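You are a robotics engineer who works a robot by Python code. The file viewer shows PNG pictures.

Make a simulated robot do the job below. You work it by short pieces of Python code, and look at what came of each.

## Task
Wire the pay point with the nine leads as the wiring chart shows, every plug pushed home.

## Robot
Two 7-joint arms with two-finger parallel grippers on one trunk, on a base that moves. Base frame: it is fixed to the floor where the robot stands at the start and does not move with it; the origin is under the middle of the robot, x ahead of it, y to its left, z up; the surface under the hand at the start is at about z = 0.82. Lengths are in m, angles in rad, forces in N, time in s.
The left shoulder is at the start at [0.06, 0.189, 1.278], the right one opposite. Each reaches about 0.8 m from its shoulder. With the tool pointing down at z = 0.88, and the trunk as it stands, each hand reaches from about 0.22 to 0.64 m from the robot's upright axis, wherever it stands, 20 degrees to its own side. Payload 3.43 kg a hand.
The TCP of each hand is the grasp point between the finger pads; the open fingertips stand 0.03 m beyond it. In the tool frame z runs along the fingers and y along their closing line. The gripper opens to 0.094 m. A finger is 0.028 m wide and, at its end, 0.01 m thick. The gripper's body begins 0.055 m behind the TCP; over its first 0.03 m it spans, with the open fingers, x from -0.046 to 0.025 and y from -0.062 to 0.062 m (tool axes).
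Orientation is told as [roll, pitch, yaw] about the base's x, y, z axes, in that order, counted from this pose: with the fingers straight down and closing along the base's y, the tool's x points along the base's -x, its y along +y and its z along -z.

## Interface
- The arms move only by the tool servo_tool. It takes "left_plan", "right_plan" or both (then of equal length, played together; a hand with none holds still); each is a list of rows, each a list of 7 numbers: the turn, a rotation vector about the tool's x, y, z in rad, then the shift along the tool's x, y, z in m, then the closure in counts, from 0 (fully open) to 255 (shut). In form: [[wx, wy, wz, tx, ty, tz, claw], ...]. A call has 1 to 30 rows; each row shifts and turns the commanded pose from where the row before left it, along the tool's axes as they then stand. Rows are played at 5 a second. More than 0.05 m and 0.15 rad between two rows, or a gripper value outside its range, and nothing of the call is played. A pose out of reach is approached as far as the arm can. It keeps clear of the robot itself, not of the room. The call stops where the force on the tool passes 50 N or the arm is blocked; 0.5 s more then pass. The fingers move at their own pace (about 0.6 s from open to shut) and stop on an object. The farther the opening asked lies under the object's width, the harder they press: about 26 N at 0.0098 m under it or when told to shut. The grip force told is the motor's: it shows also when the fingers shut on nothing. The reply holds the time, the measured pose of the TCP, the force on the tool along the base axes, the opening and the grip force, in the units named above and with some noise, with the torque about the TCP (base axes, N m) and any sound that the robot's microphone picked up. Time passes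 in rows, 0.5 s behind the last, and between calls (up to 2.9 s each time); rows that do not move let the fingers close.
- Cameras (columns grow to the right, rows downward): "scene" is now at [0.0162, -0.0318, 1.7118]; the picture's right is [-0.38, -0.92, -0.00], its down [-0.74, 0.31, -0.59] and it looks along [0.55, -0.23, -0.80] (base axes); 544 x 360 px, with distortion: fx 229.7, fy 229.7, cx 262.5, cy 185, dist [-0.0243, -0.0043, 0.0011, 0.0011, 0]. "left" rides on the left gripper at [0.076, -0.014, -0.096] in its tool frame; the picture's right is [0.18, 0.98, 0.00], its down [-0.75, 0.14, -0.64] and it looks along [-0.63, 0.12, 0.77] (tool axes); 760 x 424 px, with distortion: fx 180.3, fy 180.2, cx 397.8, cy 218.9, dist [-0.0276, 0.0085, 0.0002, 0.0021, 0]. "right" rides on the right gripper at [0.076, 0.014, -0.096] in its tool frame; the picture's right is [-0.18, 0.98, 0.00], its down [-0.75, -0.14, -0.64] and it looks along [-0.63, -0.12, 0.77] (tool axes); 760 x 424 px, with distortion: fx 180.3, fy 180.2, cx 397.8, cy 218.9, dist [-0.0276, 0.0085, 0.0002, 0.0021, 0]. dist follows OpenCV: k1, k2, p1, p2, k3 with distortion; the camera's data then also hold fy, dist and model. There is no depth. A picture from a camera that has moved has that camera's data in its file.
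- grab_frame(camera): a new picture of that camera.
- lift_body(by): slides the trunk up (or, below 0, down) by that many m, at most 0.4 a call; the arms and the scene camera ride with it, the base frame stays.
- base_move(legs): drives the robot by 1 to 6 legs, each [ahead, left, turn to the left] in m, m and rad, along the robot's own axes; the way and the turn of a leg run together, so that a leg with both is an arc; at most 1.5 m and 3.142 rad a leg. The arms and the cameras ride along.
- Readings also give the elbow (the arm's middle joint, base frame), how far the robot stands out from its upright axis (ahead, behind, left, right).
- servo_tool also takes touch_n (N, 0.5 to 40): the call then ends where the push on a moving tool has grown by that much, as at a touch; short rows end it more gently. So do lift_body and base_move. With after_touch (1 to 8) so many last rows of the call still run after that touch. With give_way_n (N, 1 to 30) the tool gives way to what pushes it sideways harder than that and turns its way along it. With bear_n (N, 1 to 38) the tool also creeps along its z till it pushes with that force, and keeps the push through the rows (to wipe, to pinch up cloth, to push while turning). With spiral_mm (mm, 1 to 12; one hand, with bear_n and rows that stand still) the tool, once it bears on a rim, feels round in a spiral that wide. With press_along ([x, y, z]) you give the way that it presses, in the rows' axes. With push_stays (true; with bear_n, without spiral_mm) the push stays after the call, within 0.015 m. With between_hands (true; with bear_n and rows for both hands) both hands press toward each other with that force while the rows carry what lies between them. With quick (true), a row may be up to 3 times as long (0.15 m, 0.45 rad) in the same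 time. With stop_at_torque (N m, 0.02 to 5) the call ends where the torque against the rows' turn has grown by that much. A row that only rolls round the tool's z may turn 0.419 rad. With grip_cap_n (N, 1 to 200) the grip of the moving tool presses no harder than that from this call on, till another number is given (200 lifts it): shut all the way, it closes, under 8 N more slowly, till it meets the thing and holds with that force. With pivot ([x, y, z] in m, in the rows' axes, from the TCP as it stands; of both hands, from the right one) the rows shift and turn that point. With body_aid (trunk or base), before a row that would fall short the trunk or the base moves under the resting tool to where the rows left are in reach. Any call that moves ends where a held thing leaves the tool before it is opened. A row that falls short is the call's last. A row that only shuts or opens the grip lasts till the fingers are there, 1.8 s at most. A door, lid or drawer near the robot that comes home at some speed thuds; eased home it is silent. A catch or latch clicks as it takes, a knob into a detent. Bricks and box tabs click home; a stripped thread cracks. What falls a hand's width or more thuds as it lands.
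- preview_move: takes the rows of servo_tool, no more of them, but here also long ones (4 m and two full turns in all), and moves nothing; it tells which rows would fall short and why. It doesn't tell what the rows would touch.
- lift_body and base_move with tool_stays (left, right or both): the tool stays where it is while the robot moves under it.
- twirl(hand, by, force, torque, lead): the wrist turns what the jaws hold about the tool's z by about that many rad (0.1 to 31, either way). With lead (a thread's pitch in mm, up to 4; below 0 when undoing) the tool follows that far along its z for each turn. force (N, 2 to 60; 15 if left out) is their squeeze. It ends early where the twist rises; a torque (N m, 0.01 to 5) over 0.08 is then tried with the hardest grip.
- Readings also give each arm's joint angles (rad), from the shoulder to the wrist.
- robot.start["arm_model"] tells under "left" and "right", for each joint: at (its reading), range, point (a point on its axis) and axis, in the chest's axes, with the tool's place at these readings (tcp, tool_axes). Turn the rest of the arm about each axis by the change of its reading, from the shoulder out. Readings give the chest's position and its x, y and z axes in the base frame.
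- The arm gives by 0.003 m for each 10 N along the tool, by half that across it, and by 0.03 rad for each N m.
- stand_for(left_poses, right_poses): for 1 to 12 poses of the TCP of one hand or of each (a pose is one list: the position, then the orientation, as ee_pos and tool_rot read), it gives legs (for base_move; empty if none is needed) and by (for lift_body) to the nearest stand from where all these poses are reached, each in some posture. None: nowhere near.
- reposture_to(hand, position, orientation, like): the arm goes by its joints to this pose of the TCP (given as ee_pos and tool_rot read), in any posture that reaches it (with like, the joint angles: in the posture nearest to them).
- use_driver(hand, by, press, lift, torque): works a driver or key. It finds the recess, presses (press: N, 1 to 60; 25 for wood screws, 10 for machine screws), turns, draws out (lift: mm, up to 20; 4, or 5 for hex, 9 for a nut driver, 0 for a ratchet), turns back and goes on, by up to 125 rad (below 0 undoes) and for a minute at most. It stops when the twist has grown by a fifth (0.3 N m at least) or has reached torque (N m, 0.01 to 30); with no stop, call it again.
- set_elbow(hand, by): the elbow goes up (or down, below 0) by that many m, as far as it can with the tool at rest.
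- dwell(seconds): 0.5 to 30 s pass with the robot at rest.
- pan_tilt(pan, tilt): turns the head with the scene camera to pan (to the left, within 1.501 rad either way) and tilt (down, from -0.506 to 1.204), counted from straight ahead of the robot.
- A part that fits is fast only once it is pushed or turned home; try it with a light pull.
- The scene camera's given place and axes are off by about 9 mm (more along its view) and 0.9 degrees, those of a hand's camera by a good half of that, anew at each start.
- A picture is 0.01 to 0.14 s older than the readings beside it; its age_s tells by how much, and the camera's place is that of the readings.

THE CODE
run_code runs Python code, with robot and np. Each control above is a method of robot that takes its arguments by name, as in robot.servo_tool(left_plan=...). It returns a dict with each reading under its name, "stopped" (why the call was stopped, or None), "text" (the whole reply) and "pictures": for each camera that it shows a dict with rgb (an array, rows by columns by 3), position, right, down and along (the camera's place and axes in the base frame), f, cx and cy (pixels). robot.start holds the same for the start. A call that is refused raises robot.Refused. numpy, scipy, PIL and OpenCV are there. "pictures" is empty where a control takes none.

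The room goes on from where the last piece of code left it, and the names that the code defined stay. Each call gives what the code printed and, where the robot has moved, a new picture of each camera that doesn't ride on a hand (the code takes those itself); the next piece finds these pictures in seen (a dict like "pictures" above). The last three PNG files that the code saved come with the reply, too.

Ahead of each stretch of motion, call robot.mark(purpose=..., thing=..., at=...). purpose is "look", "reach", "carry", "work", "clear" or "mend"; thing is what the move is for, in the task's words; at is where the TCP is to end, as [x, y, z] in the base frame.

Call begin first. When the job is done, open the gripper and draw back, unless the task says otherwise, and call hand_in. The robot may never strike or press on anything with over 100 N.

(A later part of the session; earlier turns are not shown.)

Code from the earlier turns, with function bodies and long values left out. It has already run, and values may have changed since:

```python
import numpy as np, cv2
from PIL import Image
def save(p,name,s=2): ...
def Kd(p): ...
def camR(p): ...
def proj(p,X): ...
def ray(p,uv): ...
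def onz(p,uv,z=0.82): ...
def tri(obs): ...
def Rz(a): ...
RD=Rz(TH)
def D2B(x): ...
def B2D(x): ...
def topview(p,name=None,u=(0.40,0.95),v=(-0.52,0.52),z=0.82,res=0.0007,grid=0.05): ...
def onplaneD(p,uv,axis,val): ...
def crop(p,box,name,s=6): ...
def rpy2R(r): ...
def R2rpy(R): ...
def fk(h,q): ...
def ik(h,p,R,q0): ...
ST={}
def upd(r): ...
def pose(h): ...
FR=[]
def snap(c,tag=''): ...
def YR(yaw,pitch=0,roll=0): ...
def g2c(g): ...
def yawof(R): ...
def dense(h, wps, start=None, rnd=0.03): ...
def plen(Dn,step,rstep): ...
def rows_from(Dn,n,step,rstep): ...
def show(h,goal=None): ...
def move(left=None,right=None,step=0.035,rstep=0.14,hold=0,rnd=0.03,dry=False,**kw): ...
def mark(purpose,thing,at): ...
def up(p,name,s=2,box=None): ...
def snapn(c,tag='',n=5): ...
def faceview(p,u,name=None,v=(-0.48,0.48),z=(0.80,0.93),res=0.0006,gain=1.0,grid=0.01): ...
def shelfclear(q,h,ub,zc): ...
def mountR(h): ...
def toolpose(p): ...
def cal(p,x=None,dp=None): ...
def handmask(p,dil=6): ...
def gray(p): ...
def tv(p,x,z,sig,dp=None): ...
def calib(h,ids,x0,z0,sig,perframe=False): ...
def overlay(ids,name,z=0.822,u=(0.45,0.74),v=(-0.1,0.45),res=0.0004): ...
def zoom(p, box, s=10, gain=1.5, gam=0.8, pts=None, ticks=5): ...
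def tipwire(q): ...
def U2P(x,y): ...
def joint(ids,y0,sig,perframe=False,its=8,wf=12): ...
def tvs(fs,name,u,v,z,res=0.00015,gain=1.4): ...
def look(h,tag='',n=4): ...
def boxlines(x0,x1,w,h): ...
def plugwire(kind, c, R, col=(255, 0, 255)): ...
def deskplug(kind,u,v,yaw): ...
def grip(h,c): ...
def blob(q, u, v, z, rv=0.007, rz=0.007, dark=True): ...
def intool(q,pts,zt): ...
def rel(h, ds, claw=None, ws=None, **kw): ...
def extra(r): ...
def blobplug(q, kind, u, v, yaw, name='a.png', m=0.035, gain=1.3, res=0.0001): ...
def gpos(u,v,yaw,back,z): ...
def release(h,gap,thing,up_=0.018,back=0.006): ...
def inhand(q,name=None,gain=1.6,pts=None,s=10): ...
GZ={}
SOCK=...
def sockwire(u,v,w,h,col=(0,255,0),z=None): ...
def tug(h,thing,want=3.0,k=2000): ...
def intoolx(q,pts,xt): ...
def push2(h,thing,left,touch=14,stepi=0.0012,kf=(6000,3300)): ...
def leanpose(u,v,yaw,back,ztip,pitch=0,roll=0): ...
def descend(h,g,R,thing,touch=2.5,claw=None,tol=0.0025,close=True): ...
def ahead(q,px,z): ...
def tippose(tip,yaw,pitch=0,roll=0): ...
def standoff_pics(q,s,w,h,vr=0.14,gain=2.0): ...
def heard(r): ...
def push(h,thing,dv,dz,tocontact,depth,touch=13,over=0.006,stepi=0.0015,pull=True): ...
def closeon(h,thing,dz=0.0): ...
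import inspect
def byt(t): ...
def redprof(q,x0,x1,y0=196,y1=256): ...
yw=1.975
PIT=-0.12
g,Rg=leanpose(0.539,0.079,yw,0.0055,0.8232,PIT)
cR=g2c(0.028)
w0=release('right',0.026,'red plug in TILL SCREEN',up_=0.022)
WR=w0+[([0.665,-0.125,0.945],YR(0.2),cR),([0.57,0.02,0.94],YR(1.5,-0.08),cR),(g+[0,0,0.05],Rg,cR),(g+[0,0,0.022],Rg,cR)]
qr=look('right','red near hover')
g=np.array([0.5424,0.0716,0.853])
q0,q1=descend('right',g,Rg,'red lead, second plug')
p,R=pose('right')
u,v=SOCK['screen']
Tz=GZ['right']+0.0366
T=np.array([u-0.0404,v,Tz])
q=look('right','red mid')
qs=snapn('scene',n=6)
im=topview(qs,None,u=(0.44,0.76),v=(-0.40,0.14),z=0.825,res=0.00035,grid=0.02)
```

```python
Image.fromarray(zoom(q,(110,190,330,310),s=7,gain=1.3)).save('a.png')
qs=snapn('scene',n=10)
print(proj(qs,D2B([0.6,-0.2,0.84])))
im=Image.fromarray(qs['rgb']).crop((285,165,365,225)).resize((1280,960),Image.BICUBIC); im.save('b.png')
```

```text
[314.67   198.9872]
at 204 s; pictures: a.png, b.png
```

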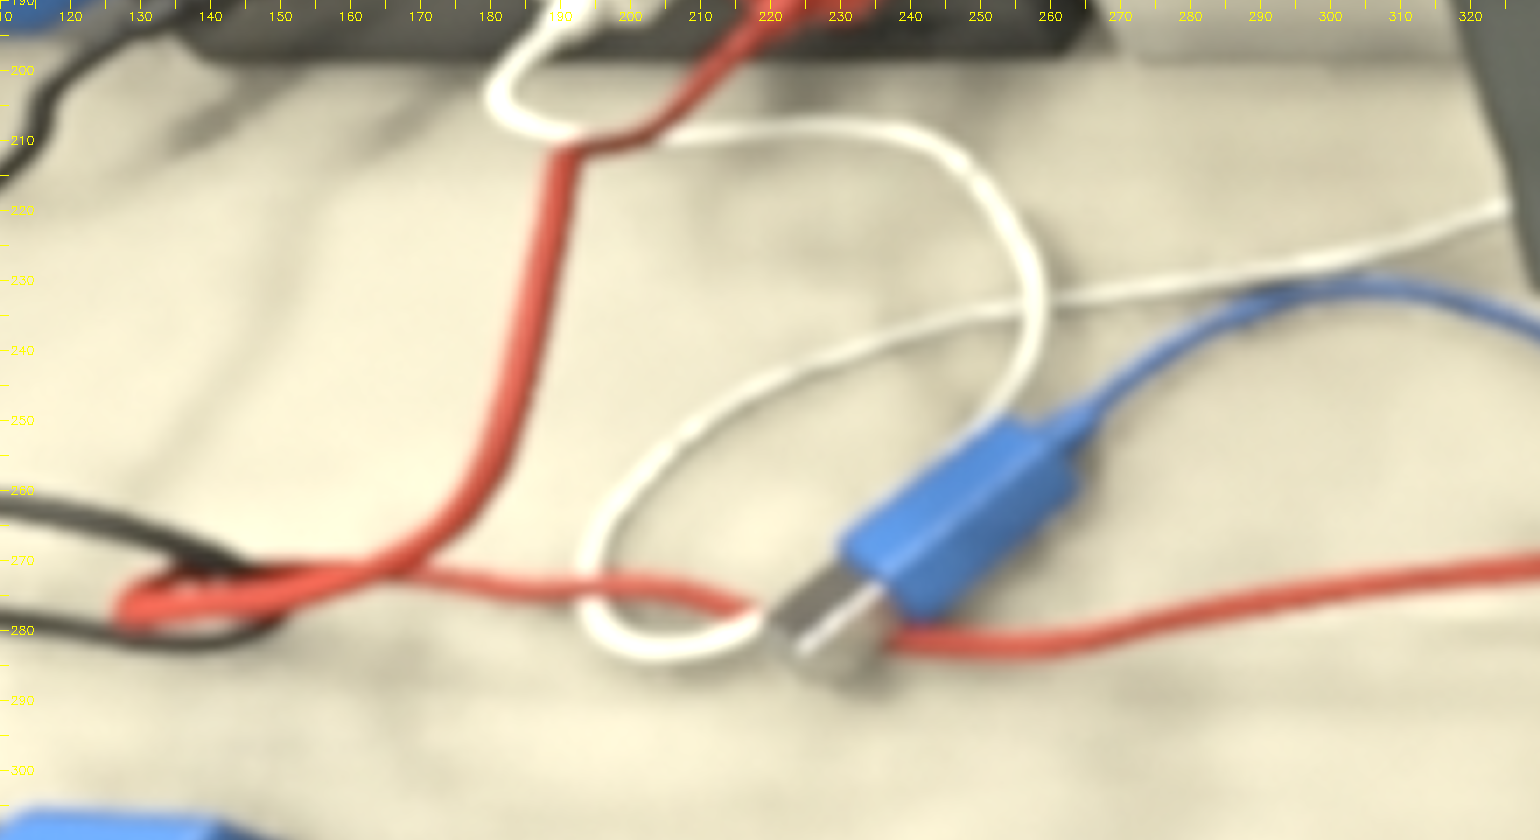

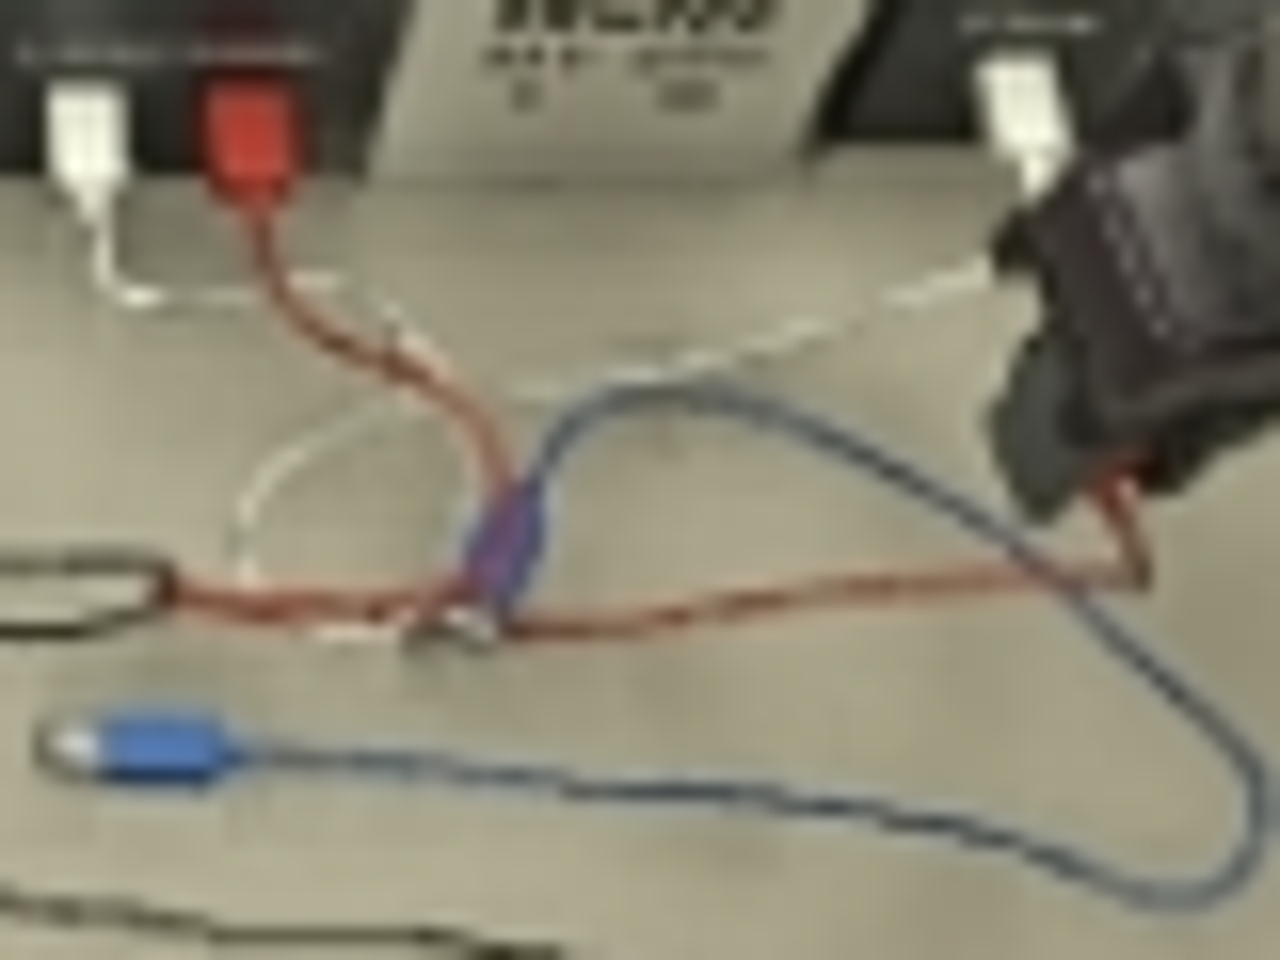

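```python
mark('carry','red lead to SCREEN IN',T)
r=move(right=[([0.60,-0.355,0.955],YR(0.15,PIT),255),([0.612,-0.385,0.968],YR(0.1,PIT),255)],step=0.012,rnd=0.02,touch_n=4)
q=look('right','red mid2'); show('right'); up(q,'a.png')
qs=snapn('scene',n=6)
im=topview(qs,None,u=(0.44,0.76),v=(-0.44,0.10),z=0.825,res=0.00035,grid=0.02); Image.fromarray(np.clip(im*1.2,0,255).astype(np.uint8)).save('b.png')
```

```text
right: p=[ 0.6128 -0.3855  0.9669] rpy=[-0.002 -0.122  0.103] F=[-0.6  0.2 -0.8] M=[-0.   -0.02  0.02] gap=0.0188 gf=26.2 err_mm=[ 0.8 -0.5 -1.1]
right: p=[ 0.6121 -0.3857  0.9687] rpy=[-0.0009 -0.123   0.0981] F=[-0.6  0.2 -0.8] M=[-0.   -0.02  0.02] gap=0.0188 gf=26.2
at 207 s; pictures: scene, a.png, b.png
```

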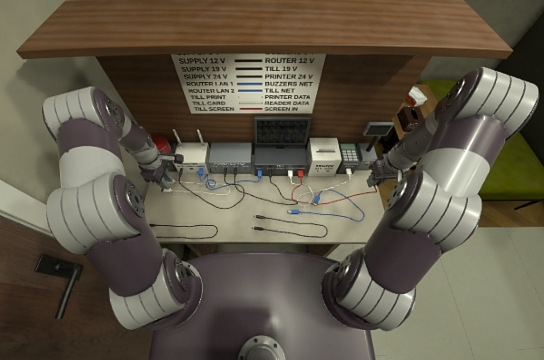

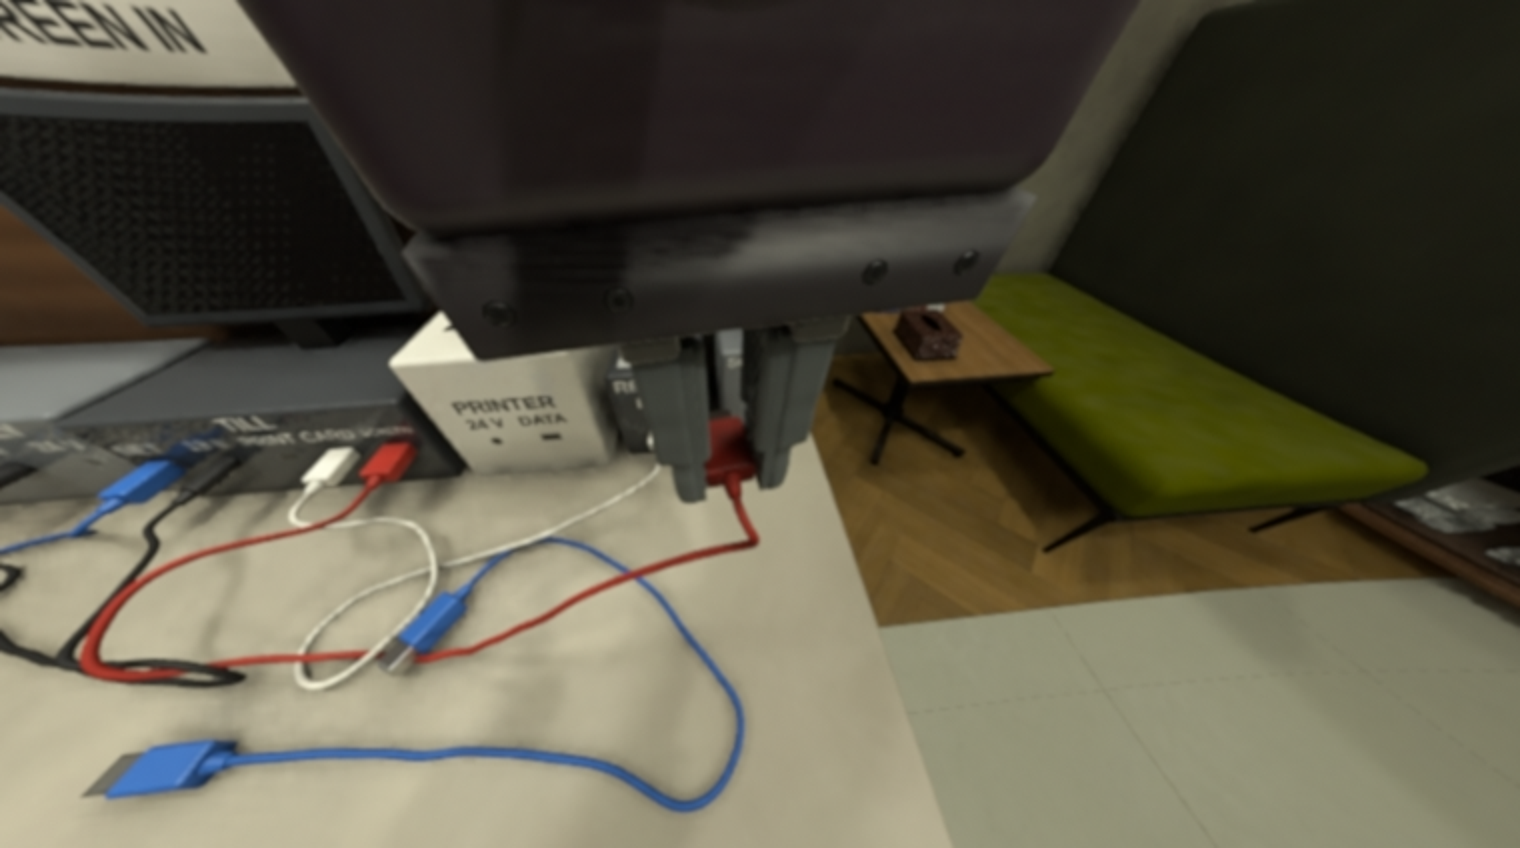

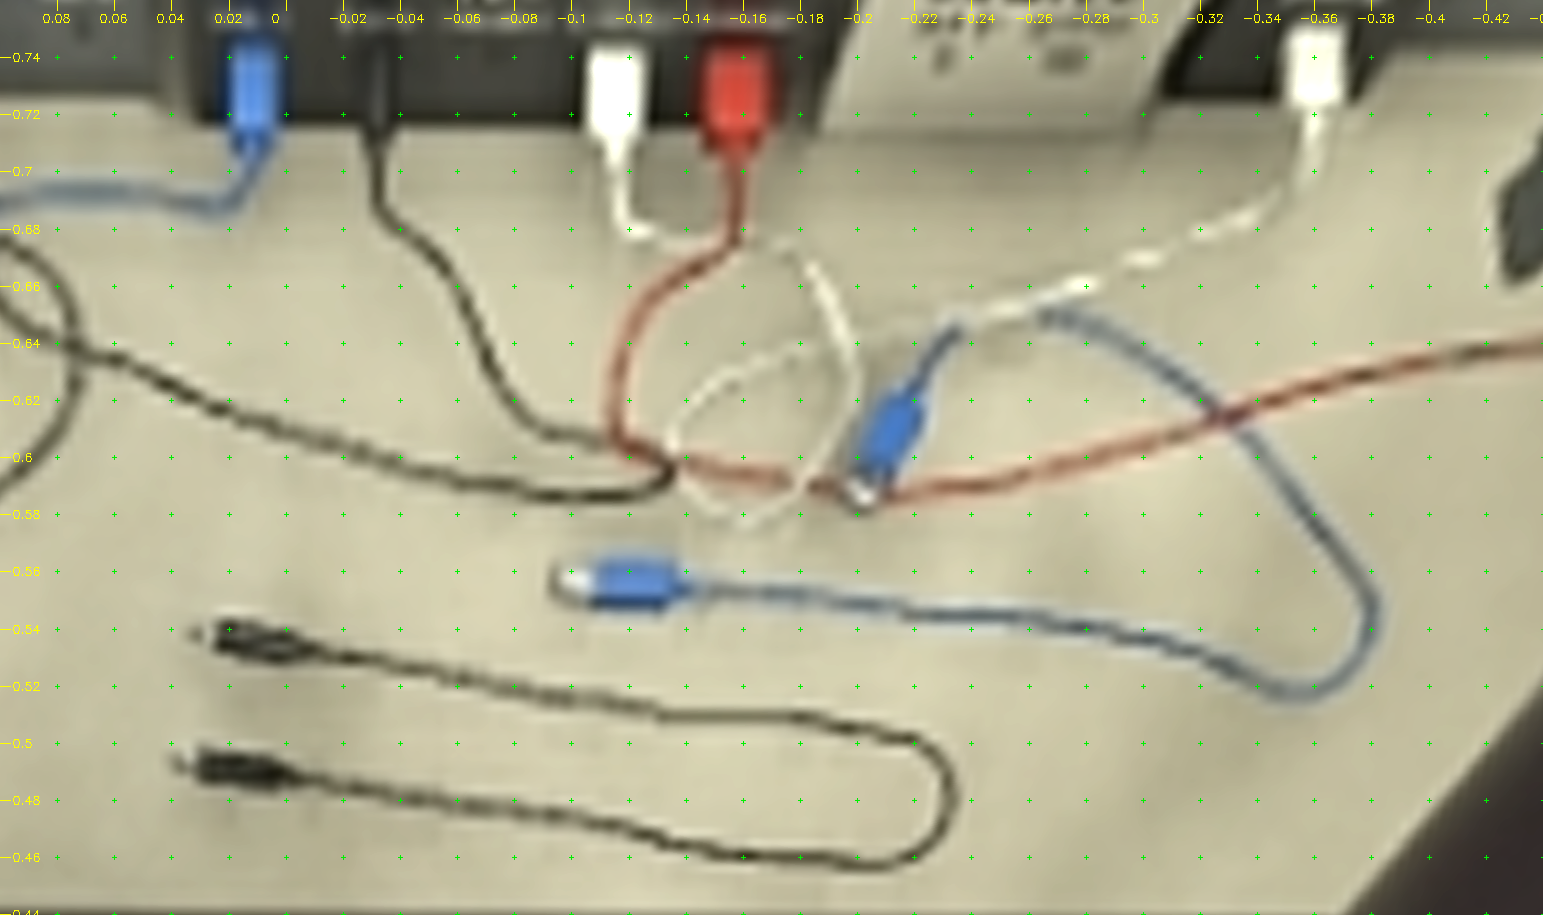

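```python
mark('carry','red lead to SCREEN IN',T)
r=move(right=[([0.665,-0.42,0.905],YR(0,PIT),255),([T[0]-0.014,T[1],Tz],YR(0,PIT),255),(T,YR(0,PIT),255)],step=0.018,rnd=0.012)
q=look('right','screen_standoff'); show('right')
standoff_pics(q,'screen',0.0145,0.005,vr=0.11,gain=1.8)
```

```text
right: p=[ 0.7038 -0.4205  0.8872] rpy=[ 0.003 -0.125  0.008] F=[-0.7 -0.4  0. ] M=[-0.01 -0.03  0.02] gap=0.0188 gf=25.8 err_mm=[-0.3 -0.5 -1.3]
right: p=[ 0.7036 -0.4207  0.8877] rpy=[ 0.0024 -0.1238  0.0044] F=[-0.7 -0.4  0. ] M=[-0.01 -0.03  0.02] gap=0.0188 gf=25.8
at 210 s; pictures: scene, a.png, b.png, c.png
```

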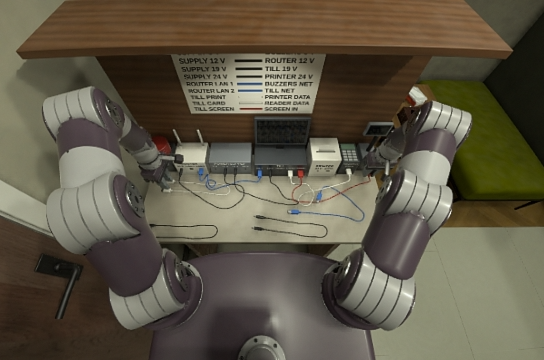

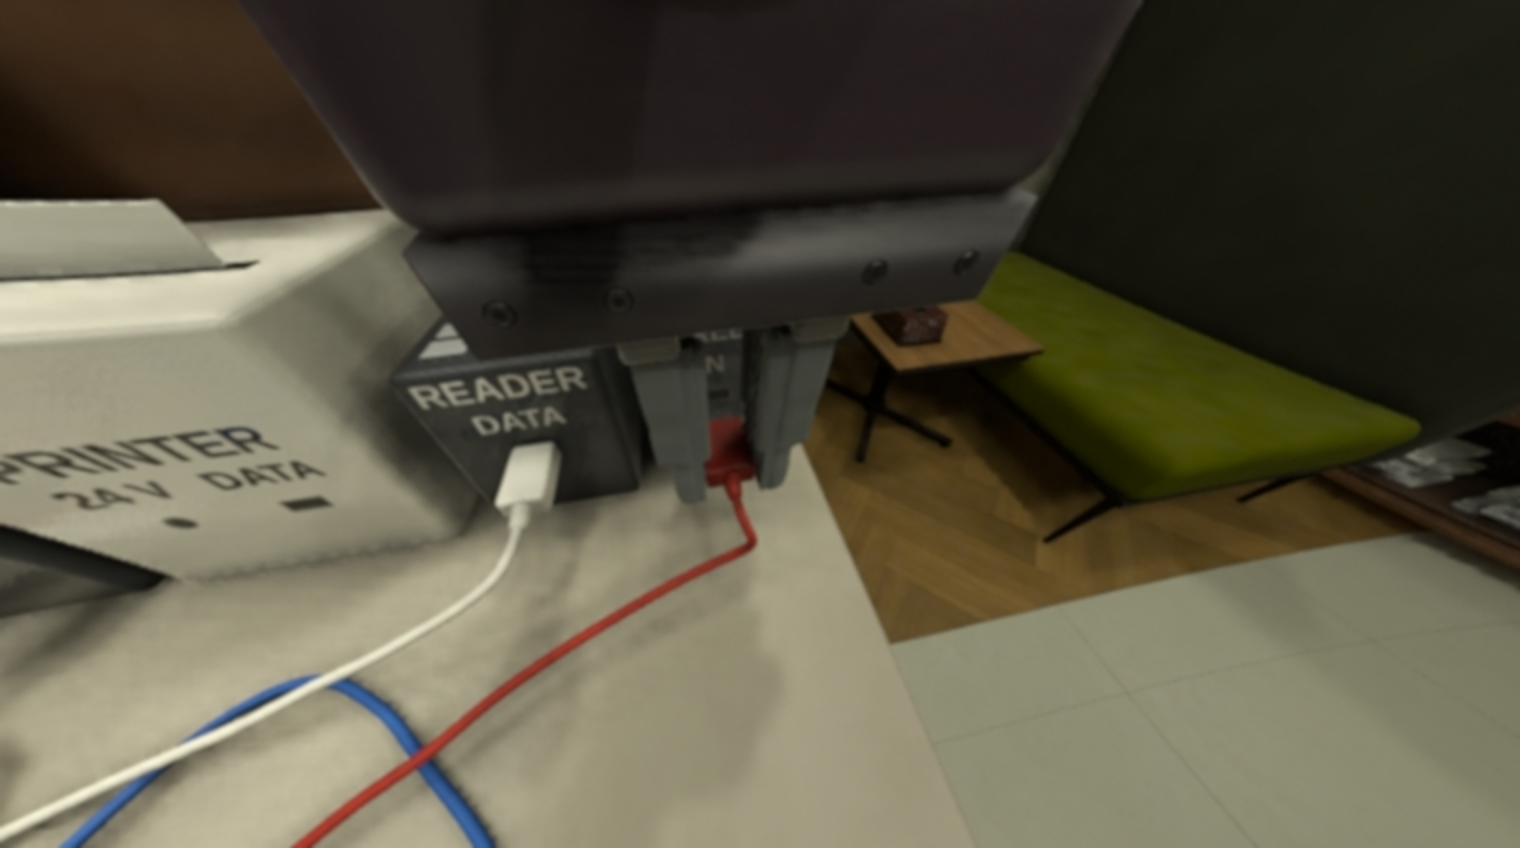

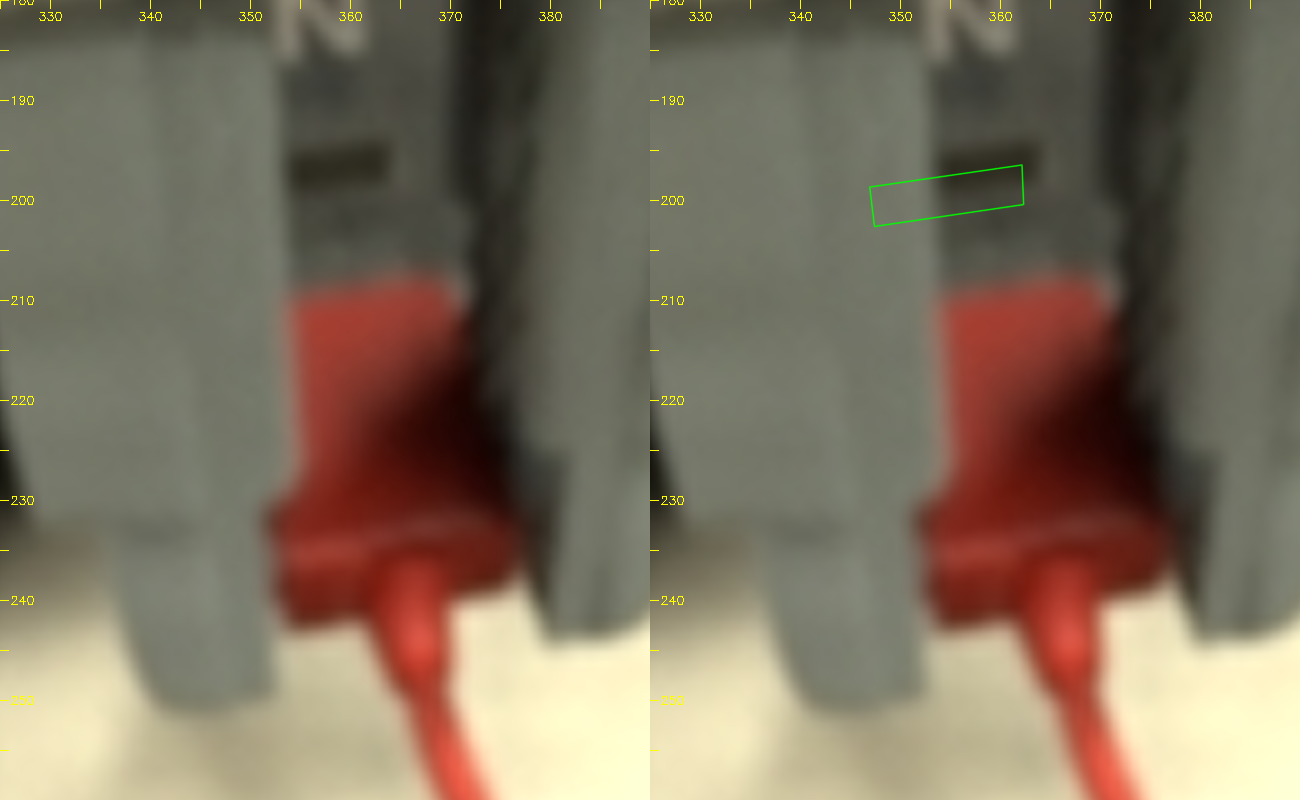

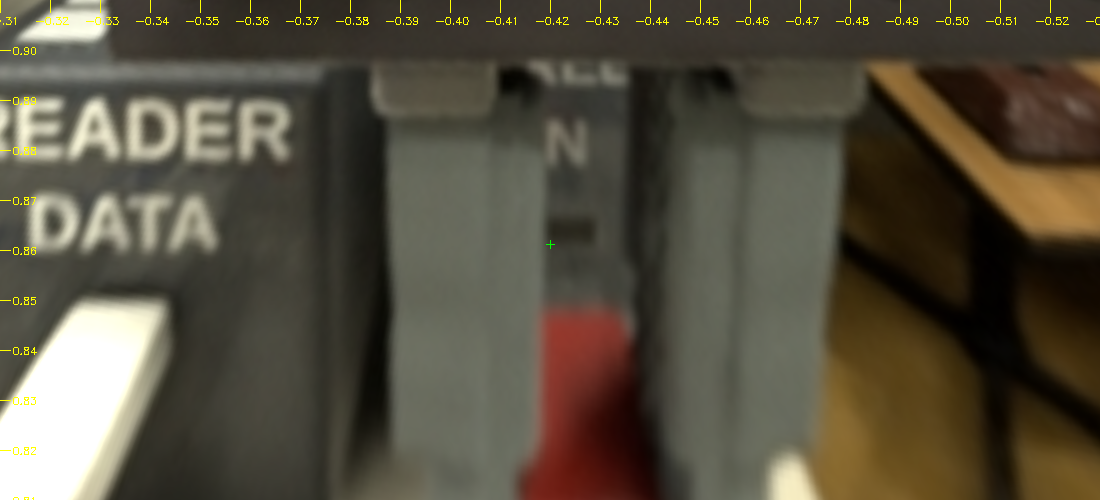

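```python
def edgepx(q,box):
    return zoom(q,box,s=12,gain=2.0)
for t in ['tscreen_standoff','red tscreen done','red mid2','screen_standoff']:
    qq=byt(t); print(t,np.round(blob(qq,0.716,-0.223,0.861)[1:],4),np.round(blob(qq,0.716,-0.263,0.861,rv=0.012,rz=0.006)[1:],4))
# triangulate SCREEN IN from the frames that see it
obs=[]
for t,guess in [('red mid',None),('tscreen_standoff',None),('red tscreen done',None)]:
    qq=byt(t); b=blob(qq,0.7445,-0.421,0.862,rv=0.013,rz=0.007); print(t,np.round(b[1:],4)); obs.append((qq,b[0]))
qq=cal(FR[91]); b=blob(qq,0.7445,-0.421,0.862,rv=0.013,rz=0.007); print('91',np.round(b[1:],4)); obs.append((qq,b[0]))
X,e=tri(obs); print(B2D(X),e)
a=faceview(q,0.7445,None,v=(-0.48,-0.36),z=(0.81,0.91),res=0.0002,gain=2.2)
b=faceview(qq,0.7445,None,v=(-0.48,-0.36),z=(0.81,0.91),res=0.0002,gain=1.6)
Image.fromarray(np.hstack([a,b])).save('a.png')
```

```text
tscreen_standoff [-0.2216  0.8625] [-0.2614  0.862 ]
red tscreen done [-0.222   0.8626] [-0.2622  0.8623]
red mid2 [-0.2227  0.8638] [-0.2625  0.8635]
screen_standoff [-0.2248  0.8645] [-0.264   0.8642]
red mid [-0.4227  0.8611]
tscreen_standoff [-0.4199  0.8615]
red tscreen done [-0.4232  0.8629]
91 [-0.4204  0.8614]
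[ 0.7446 -0.4217  0.8616] [array([0.6, 0.3]), array([-1.4,  0.3]), array([ 2.1, -1. ]), array([-1.3, -0.1])]
at 210 s; pictures: a.png
```

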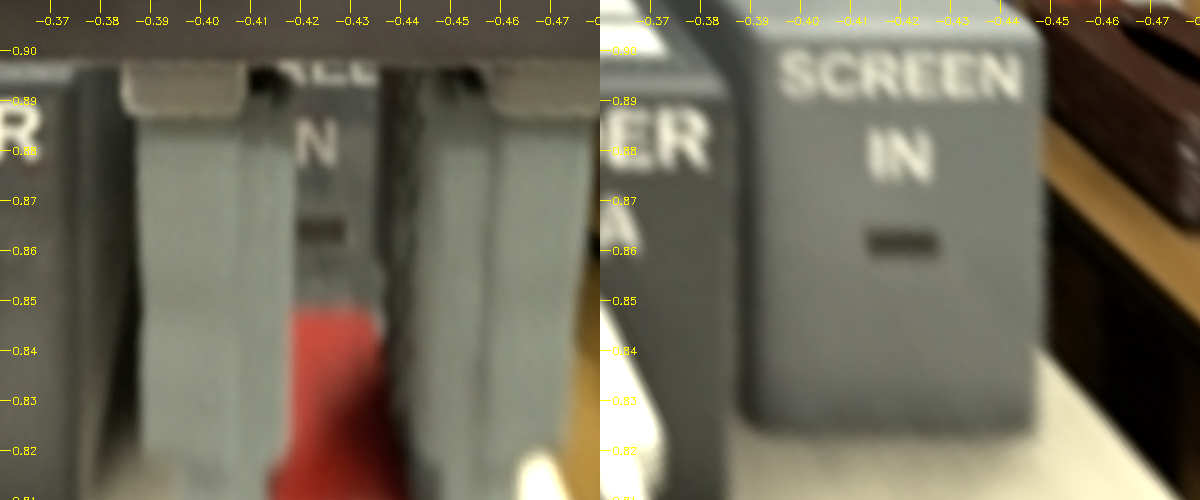

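```python
p,R=pose('right'); mark('work','red plug in SCREEN IN',p+[0.018,-0.001,0.003])
r=rel('right',[[0.0035,-0.0006,0.0015]]*2,touch_n=5)
q2=look('right','screen_near'); show('right')
def nosewire(q,ahead_,below,w,h,col=(255,0,255)):
    # nose tip outline, given in the level frame of the grasp
    T=B2D(q['T']); c=T+[ahead_,0,-below]
    return [(D2B([c+[0,w/2,h/2],c+[0,-w/2,h/2],c+[0,-w/2,-h/2],c+[0,w/2,-h/2],c+[0,w/2,h/2]]),col)]
Image.fromarray(np.hstack([zoom(q2,(345,185,385,225),s=16,gain=2.4,gam=0.9),zoom(q2,(345,185,385,225),s=16,gain=2.4,gam=0.9,pts=nosewire(q2,0.0314,0.0274,0.014,0.0045)+nosewire(q2,0.7445-B2D(q2['T'])[0],0.0274,0.0145,0.005,(0,255,0)))])).save('a.png')
print(np.round(blob(q2,0.716,-0.223,0.861)[1:],4),np.round(blob(q2,0.716,-0.263,0.861,rv=0.012,rz=0.006)[1:],4))
```

```text
right: p=[ 0.7111 -0.4215  0.8896] rpy=[ 0.001 -0.125  0.008] F=[ 1.2 -0.   0. ] M=[0.01 0.   0.03] gap=0.0188 gf=25.8
right: p=[ 0.7117 -0.4215  0.8898] rpy=[ 0.0022 -0.1245  0.0063] F=[ 1.2 -0.   0. ] M=[0.01 0.   0.03] gap=0.0188 gf=25.8
[-0.2249  0.8633] [-0.2641  0.8631]
at 211 s; pictures: scene, a.png
```

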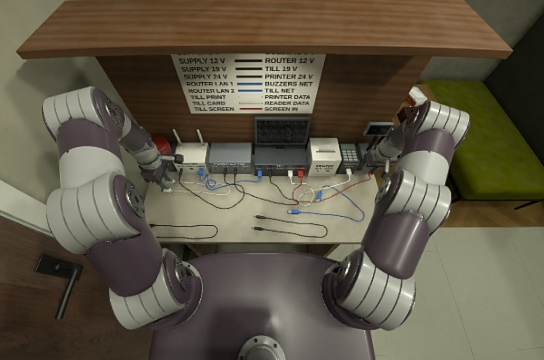

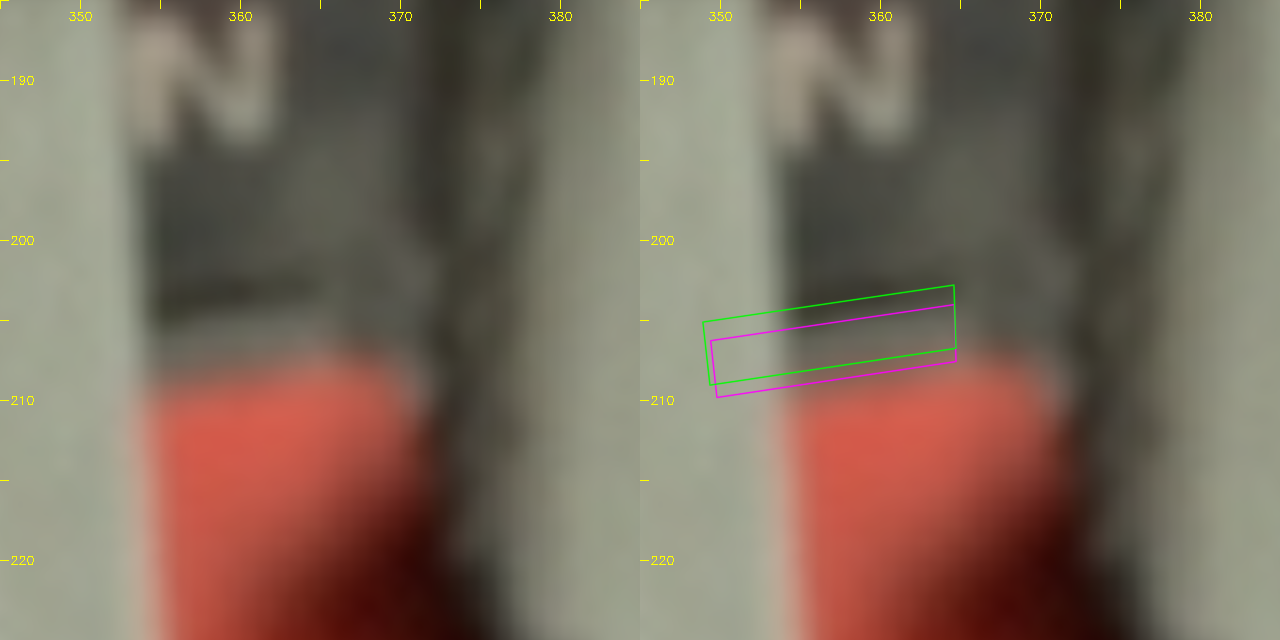

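```python
p,R=pose('right'); mark('work','red plug in SCREEN IN',p+[0.0105,0,0.0007])
r=rel('right',[[0.0008,-0.0003,0.0007]]+[[0.0013,0,0]]*13,touch_n=14)
print('went',np.round((pose('right')[0]-p)*1000,1)); q=look('right','red plug in SCREEN IN'); show('right')
if heard(r): tug('right','red plug in SCREEN IN',want=2.5); q=look('right','red screen done'); show('right')
Image.fromarray(zoom(q,(345,185,385,245),s=16,gain=2.4,gam=0.9)).save('a.png')
qs=snapn('scene',n=8)
im=topview(qs,None,u=(0.44,0.78),v=(-0.44,0.47),z=0.825,res=0.00055,grid=0.02); Image.fromarray(np.clip(im*1.25,0,255).astype(np.uint8)).save('b.png')
```

```text
>> None | heard: snap
right: p=[ 0.725  -0.4227  0.8884] rpy=[ 0.005 -0.109  0.005] F=[-10.2   0.3  -2. ] M=[-0.02  0.34 -0.02] gap=0.0188 gf=26.4
went [13.3 -1.2 -1.4]
right: p=[ 0.7246 -0.4223  0.8888] rpy=[ 0.0057 -0.1104  0.0042] F=[-10.2   0.3  -2. ] M=[-0.02  0.34 -0.02] gap=0.0188 gf=26.4
right: p=[ 0.7248 -0.4227  0.8881] rpy=[ 0.004 -0.12   0.006] F=[ 3.   0.9 -4.7] M=[0.05 0.07 0.  ] gap=0.0188 gf=26.2
right: p=[ 0.7235 -0.4224  0.8875] rpy=[ 0.0034 -0.1208  0.0063] F=[ 3.   0.9 -4.7] M=[0.05 0.07 0.  ] gap=0.0188 gf=26.2
at 214 s; pictures: scene, a.png, b.png
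```

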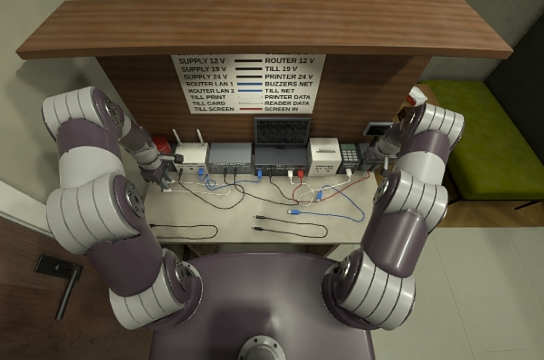

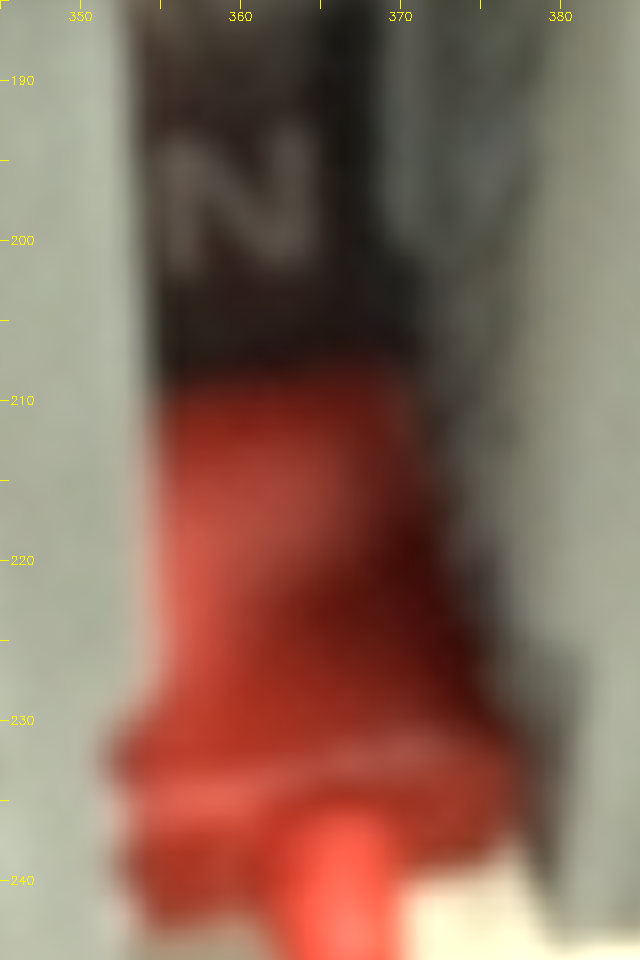

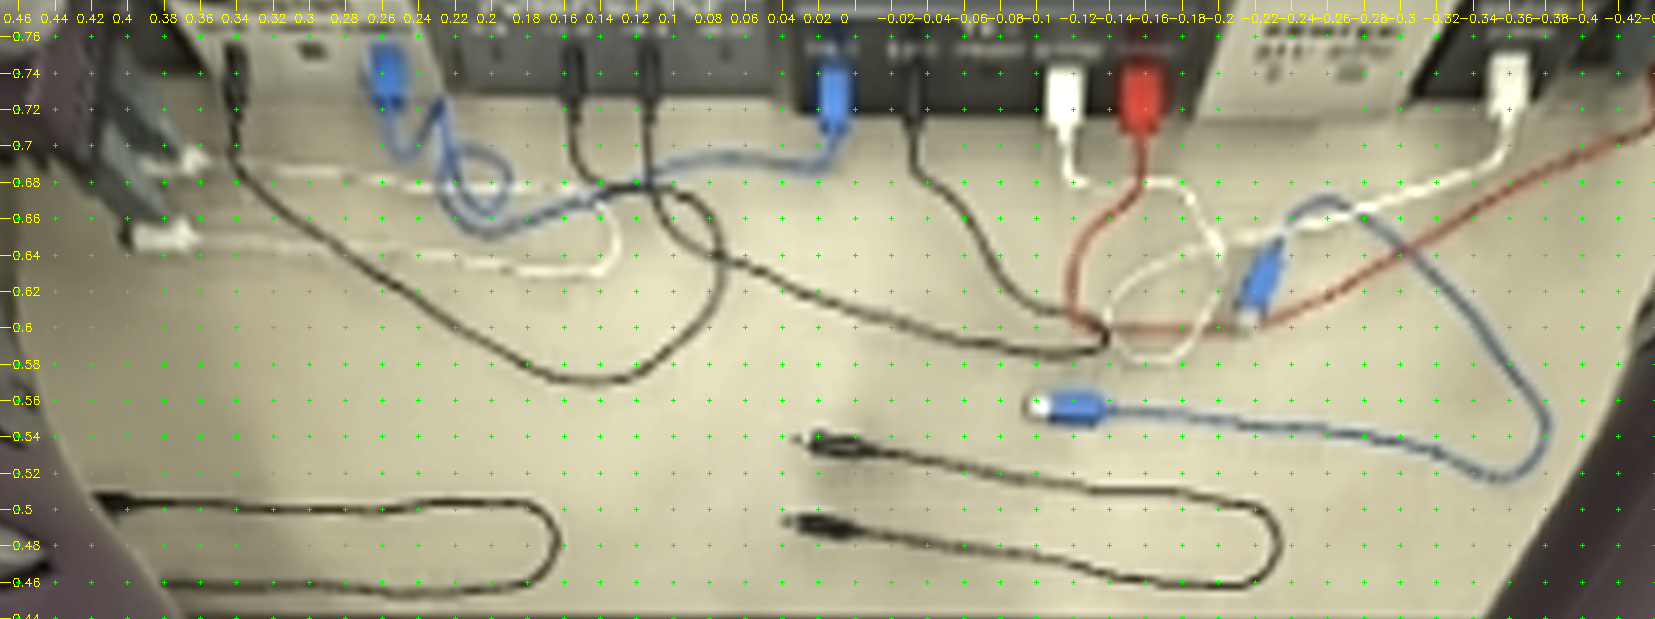

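```python
print([k for k in ST.keys()])
print(r['text'])
ql=look('left','grey hover2')
blobplug(ql,'usb',0.654,0.378,1.5,'a.png',m=0.04,res=0.00012,gain=1.2)
im=topview(ql,None,u=(0.44,0.78),v=(0.18,0.48),z=0.826,res=0.0003,grid=0.02); Image.fromarray(im).save('b.png')
Image.fromarray(qs['rgb']).resize((1632,1080),Image.BICUBIC).save('c.png')
```

```text
['stopped', 'clock', 'left_ee_pos', 'left_tool_rot', 'left_ft_force', 'left_moment', 'left_finger_gap', 'left_grasp_force', 'left_joint angles', 'left_elbow', 'right_ee_pos', 'right_tool_rot', 'right_ft_force', 'right_moment', 'right_finger_gap', 'right_grasp_force', 'right_joint angles', 'right_elbow', 'trunk travel left (down, up)', 'robot x, y, heading', 'stands out', 'chest position', 'chest axes', 'head pan, tilt', 'arm_model', "left joints allow a turn about the tool's z of", "right joints allow a turn about the tool's z of", 'left_mean force', 'right_mean force', 'stopped in row 10 (left hand)', 'heard', 'stopped in row 11 (left hand)', 'stopped in row 5 (left hand)', 'stopped in row 8 (left hand)', 'stopped in row 6 (left hand)', 'stopped in row 14 (left hand)', 'stopped in row 14 (right hand)', 'stopped in row 16 (left hand)', 'stopped in row 7 (left hand)', 'stopped in row 15 (left hand)', 'stopped in row 7 (right hand)', 'stopped in row 10 (right hand)', 'stopped in row 15 (right hand)']
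clock: 213.5
left_ee_pos: [0.7203, 0.0728, 0.935]
left_tool_rot: [0.007, 0.004, 1.054]
left_ft_force: [0.0, -0.3, 0.2]
left_moment: [0.0, 0.0, 0.0]
left_finger_gap: 0.0229
left_grasp_force: 0.0
left_joint angles: [0.393, 0.586, 0.604, 1.449, 0.002, 0.51, 1.051]
left_elbow: [0.5603, 0.0771, 1.36]
right_ee_pos: [0.5092, -0.6671, 0.8884]
right_tool_rot: [0.005, -0.109, -0.386]
right_ft_force: [-9.3, 4.2, -2.0]
right_moment: [0.11, 0.32, -0.02]
right_finger_gap: 0.0188
right_grasp_force: 26.4
right_joint angles: [0.482, 1.203, -0.014, 1.293, 0.105, 0.567, -0.578]
right_elbow: [0.3617, -0.5077, 1.2884]
right joints allow a turn about the tool's z of: [3.491, -2.443]
trunk travel left (down, up): [-0.771, 0.219]
robot x, y, heading: [0.1823, -0.0716, -0.398]
stands out: [0.567, 0.263, 0.393, 0.474]
chest position: [0.1848, -0.0762, 1.1997]
chest axes: [[0.9231, -0.3846, -0.0013], [0.3846, 0.9231, 0.0005], [0.001, -0.001, 1.0]]
head pan, tilt: [0.0, 1.051]
heard: snap
at 214 s; pictures: a.png, b.png, c.png
```

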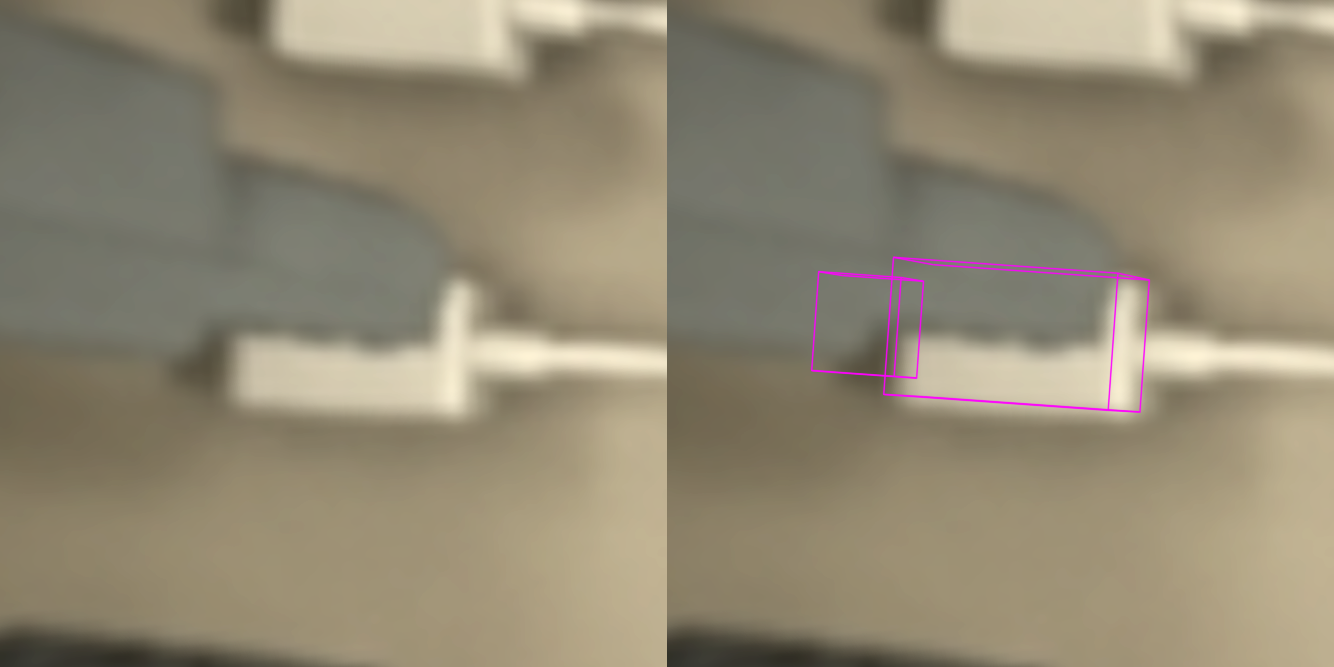

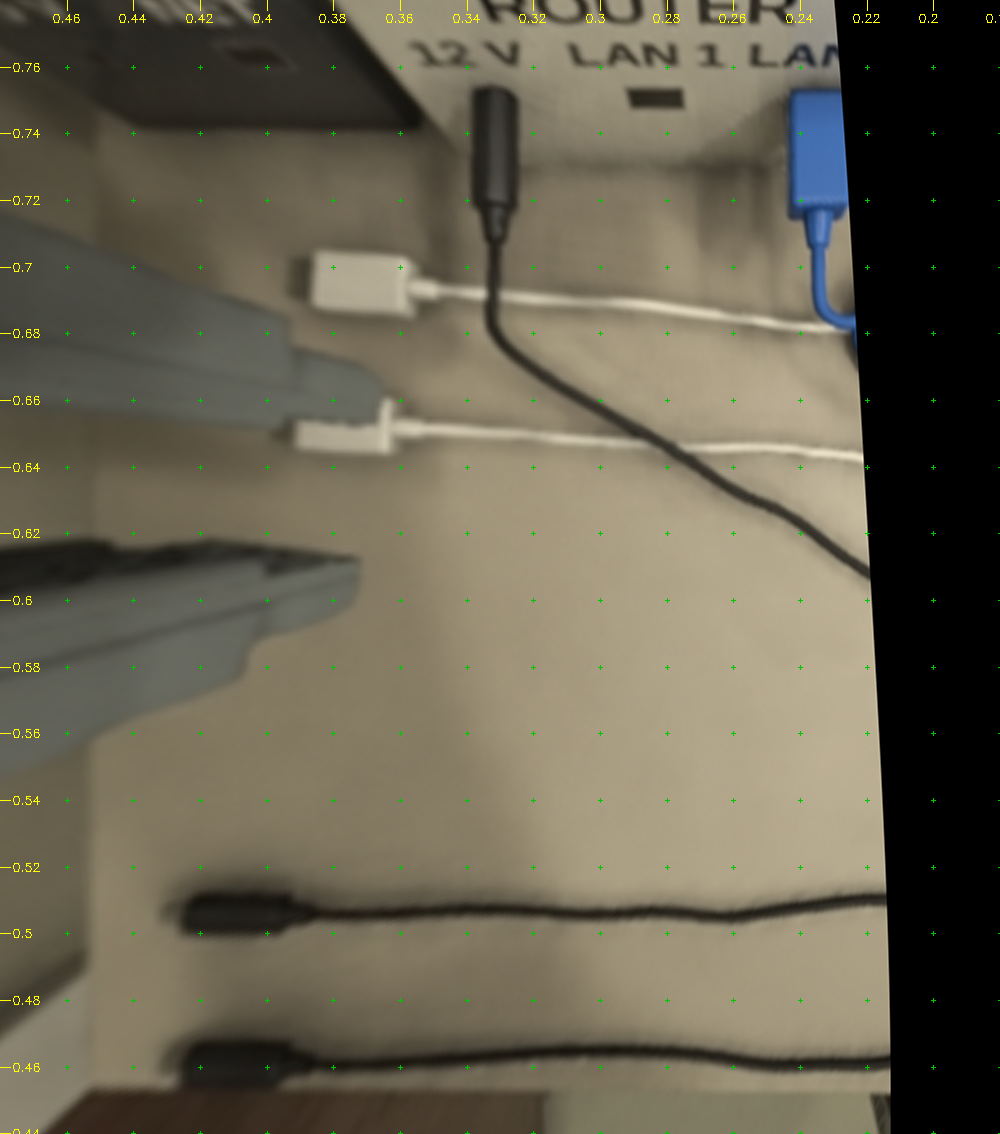

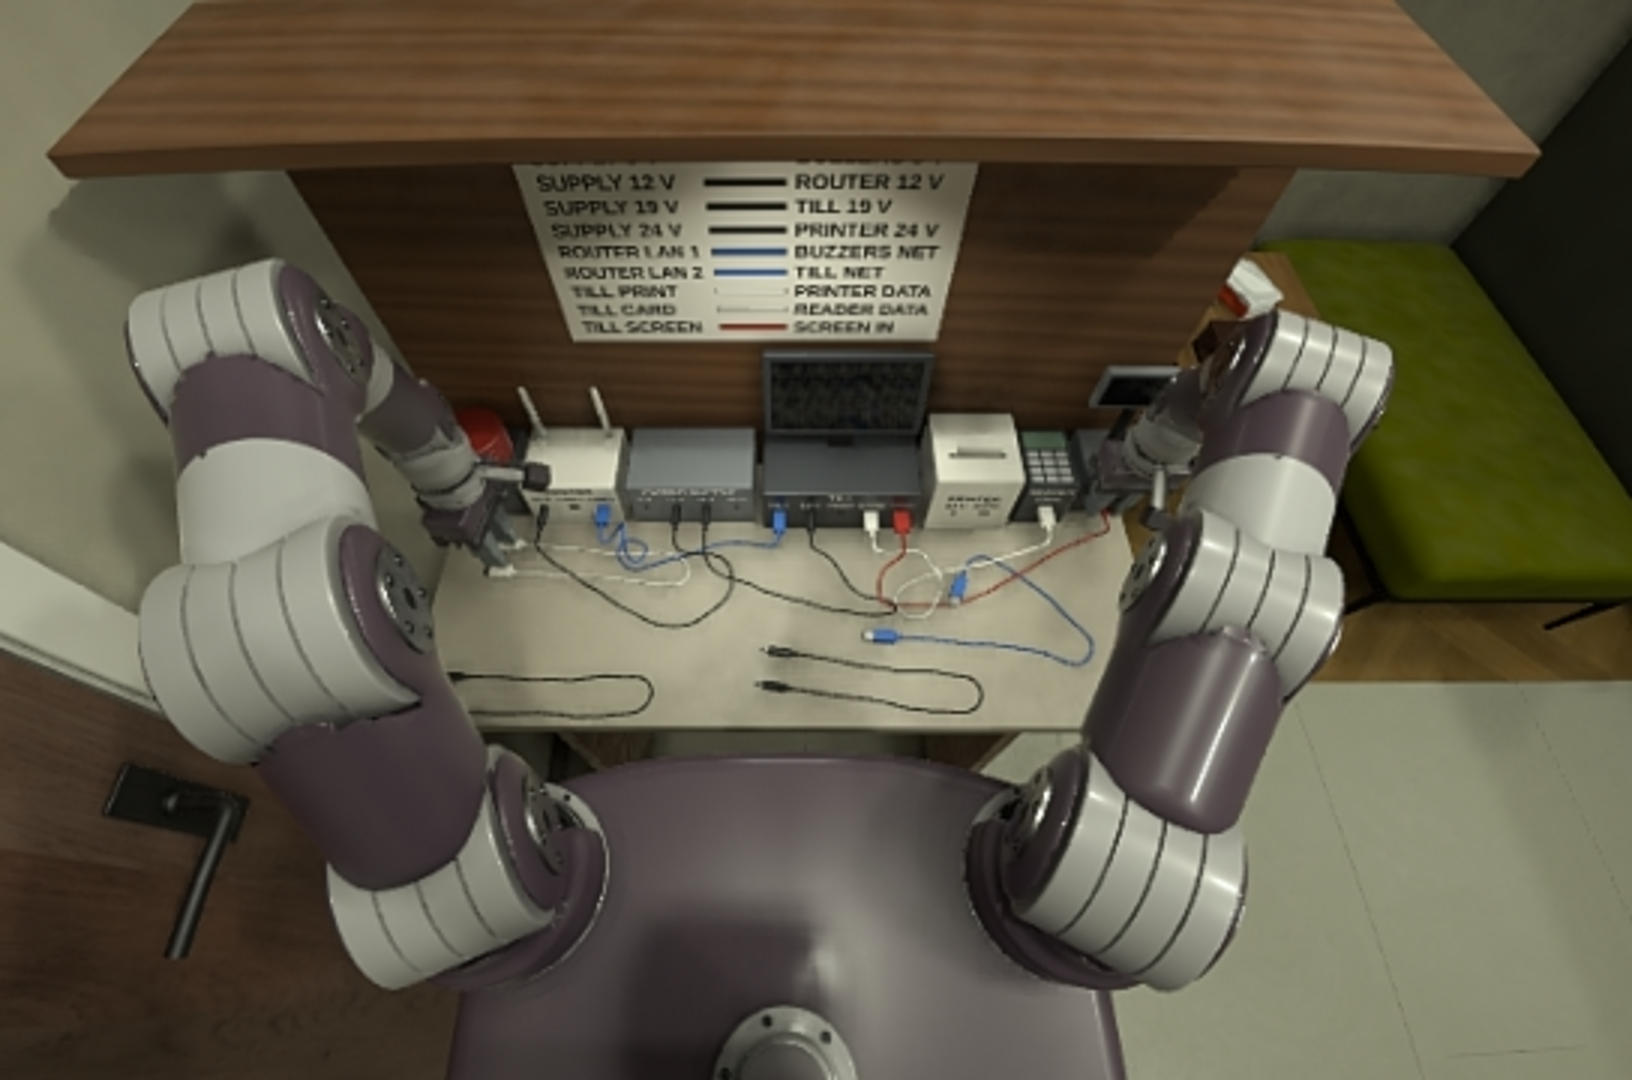

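```python
print(robot.start['stands out'], robot.start['robot x, y, heading'])
def P6(pos,R): return [float(x) for x in D2B(pos)]+[float(x) for x in R2rpy(RD@R)]
poses=[P6([0.702,-0.263,0.889],YR(0)),P6([0.66,-0.263,0.92],YR(0)),P6([0.62,0.27,0.853],YR(1.2)),P6([0.702,-0.073,0.889],YR(0)),P6([0.556,-0.128,0.853],YR(1.57))]
s=robot.stand_for(left_poses=poses); print(s['text'])
print(B2D(ST['left_elbow']), B2D(ST['right_elbow']))
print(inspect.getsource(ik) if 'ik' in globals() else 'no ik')
```

```text
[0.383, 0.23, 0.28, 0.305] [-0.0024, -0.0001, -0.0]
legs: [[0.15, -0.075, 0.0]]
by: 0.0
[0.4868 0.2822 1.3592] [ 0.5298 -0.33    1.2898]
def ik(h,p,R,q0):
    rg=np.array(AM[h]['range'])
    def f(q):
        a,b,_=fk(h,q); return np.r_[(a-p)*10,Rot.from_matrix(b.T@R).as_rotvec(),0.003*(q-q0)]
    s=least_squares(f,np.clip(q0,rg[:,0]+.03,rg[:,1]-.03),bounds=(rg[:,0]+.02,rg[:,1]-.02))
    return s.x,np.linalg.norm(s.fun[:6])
at 214 s; pictures: scene
```

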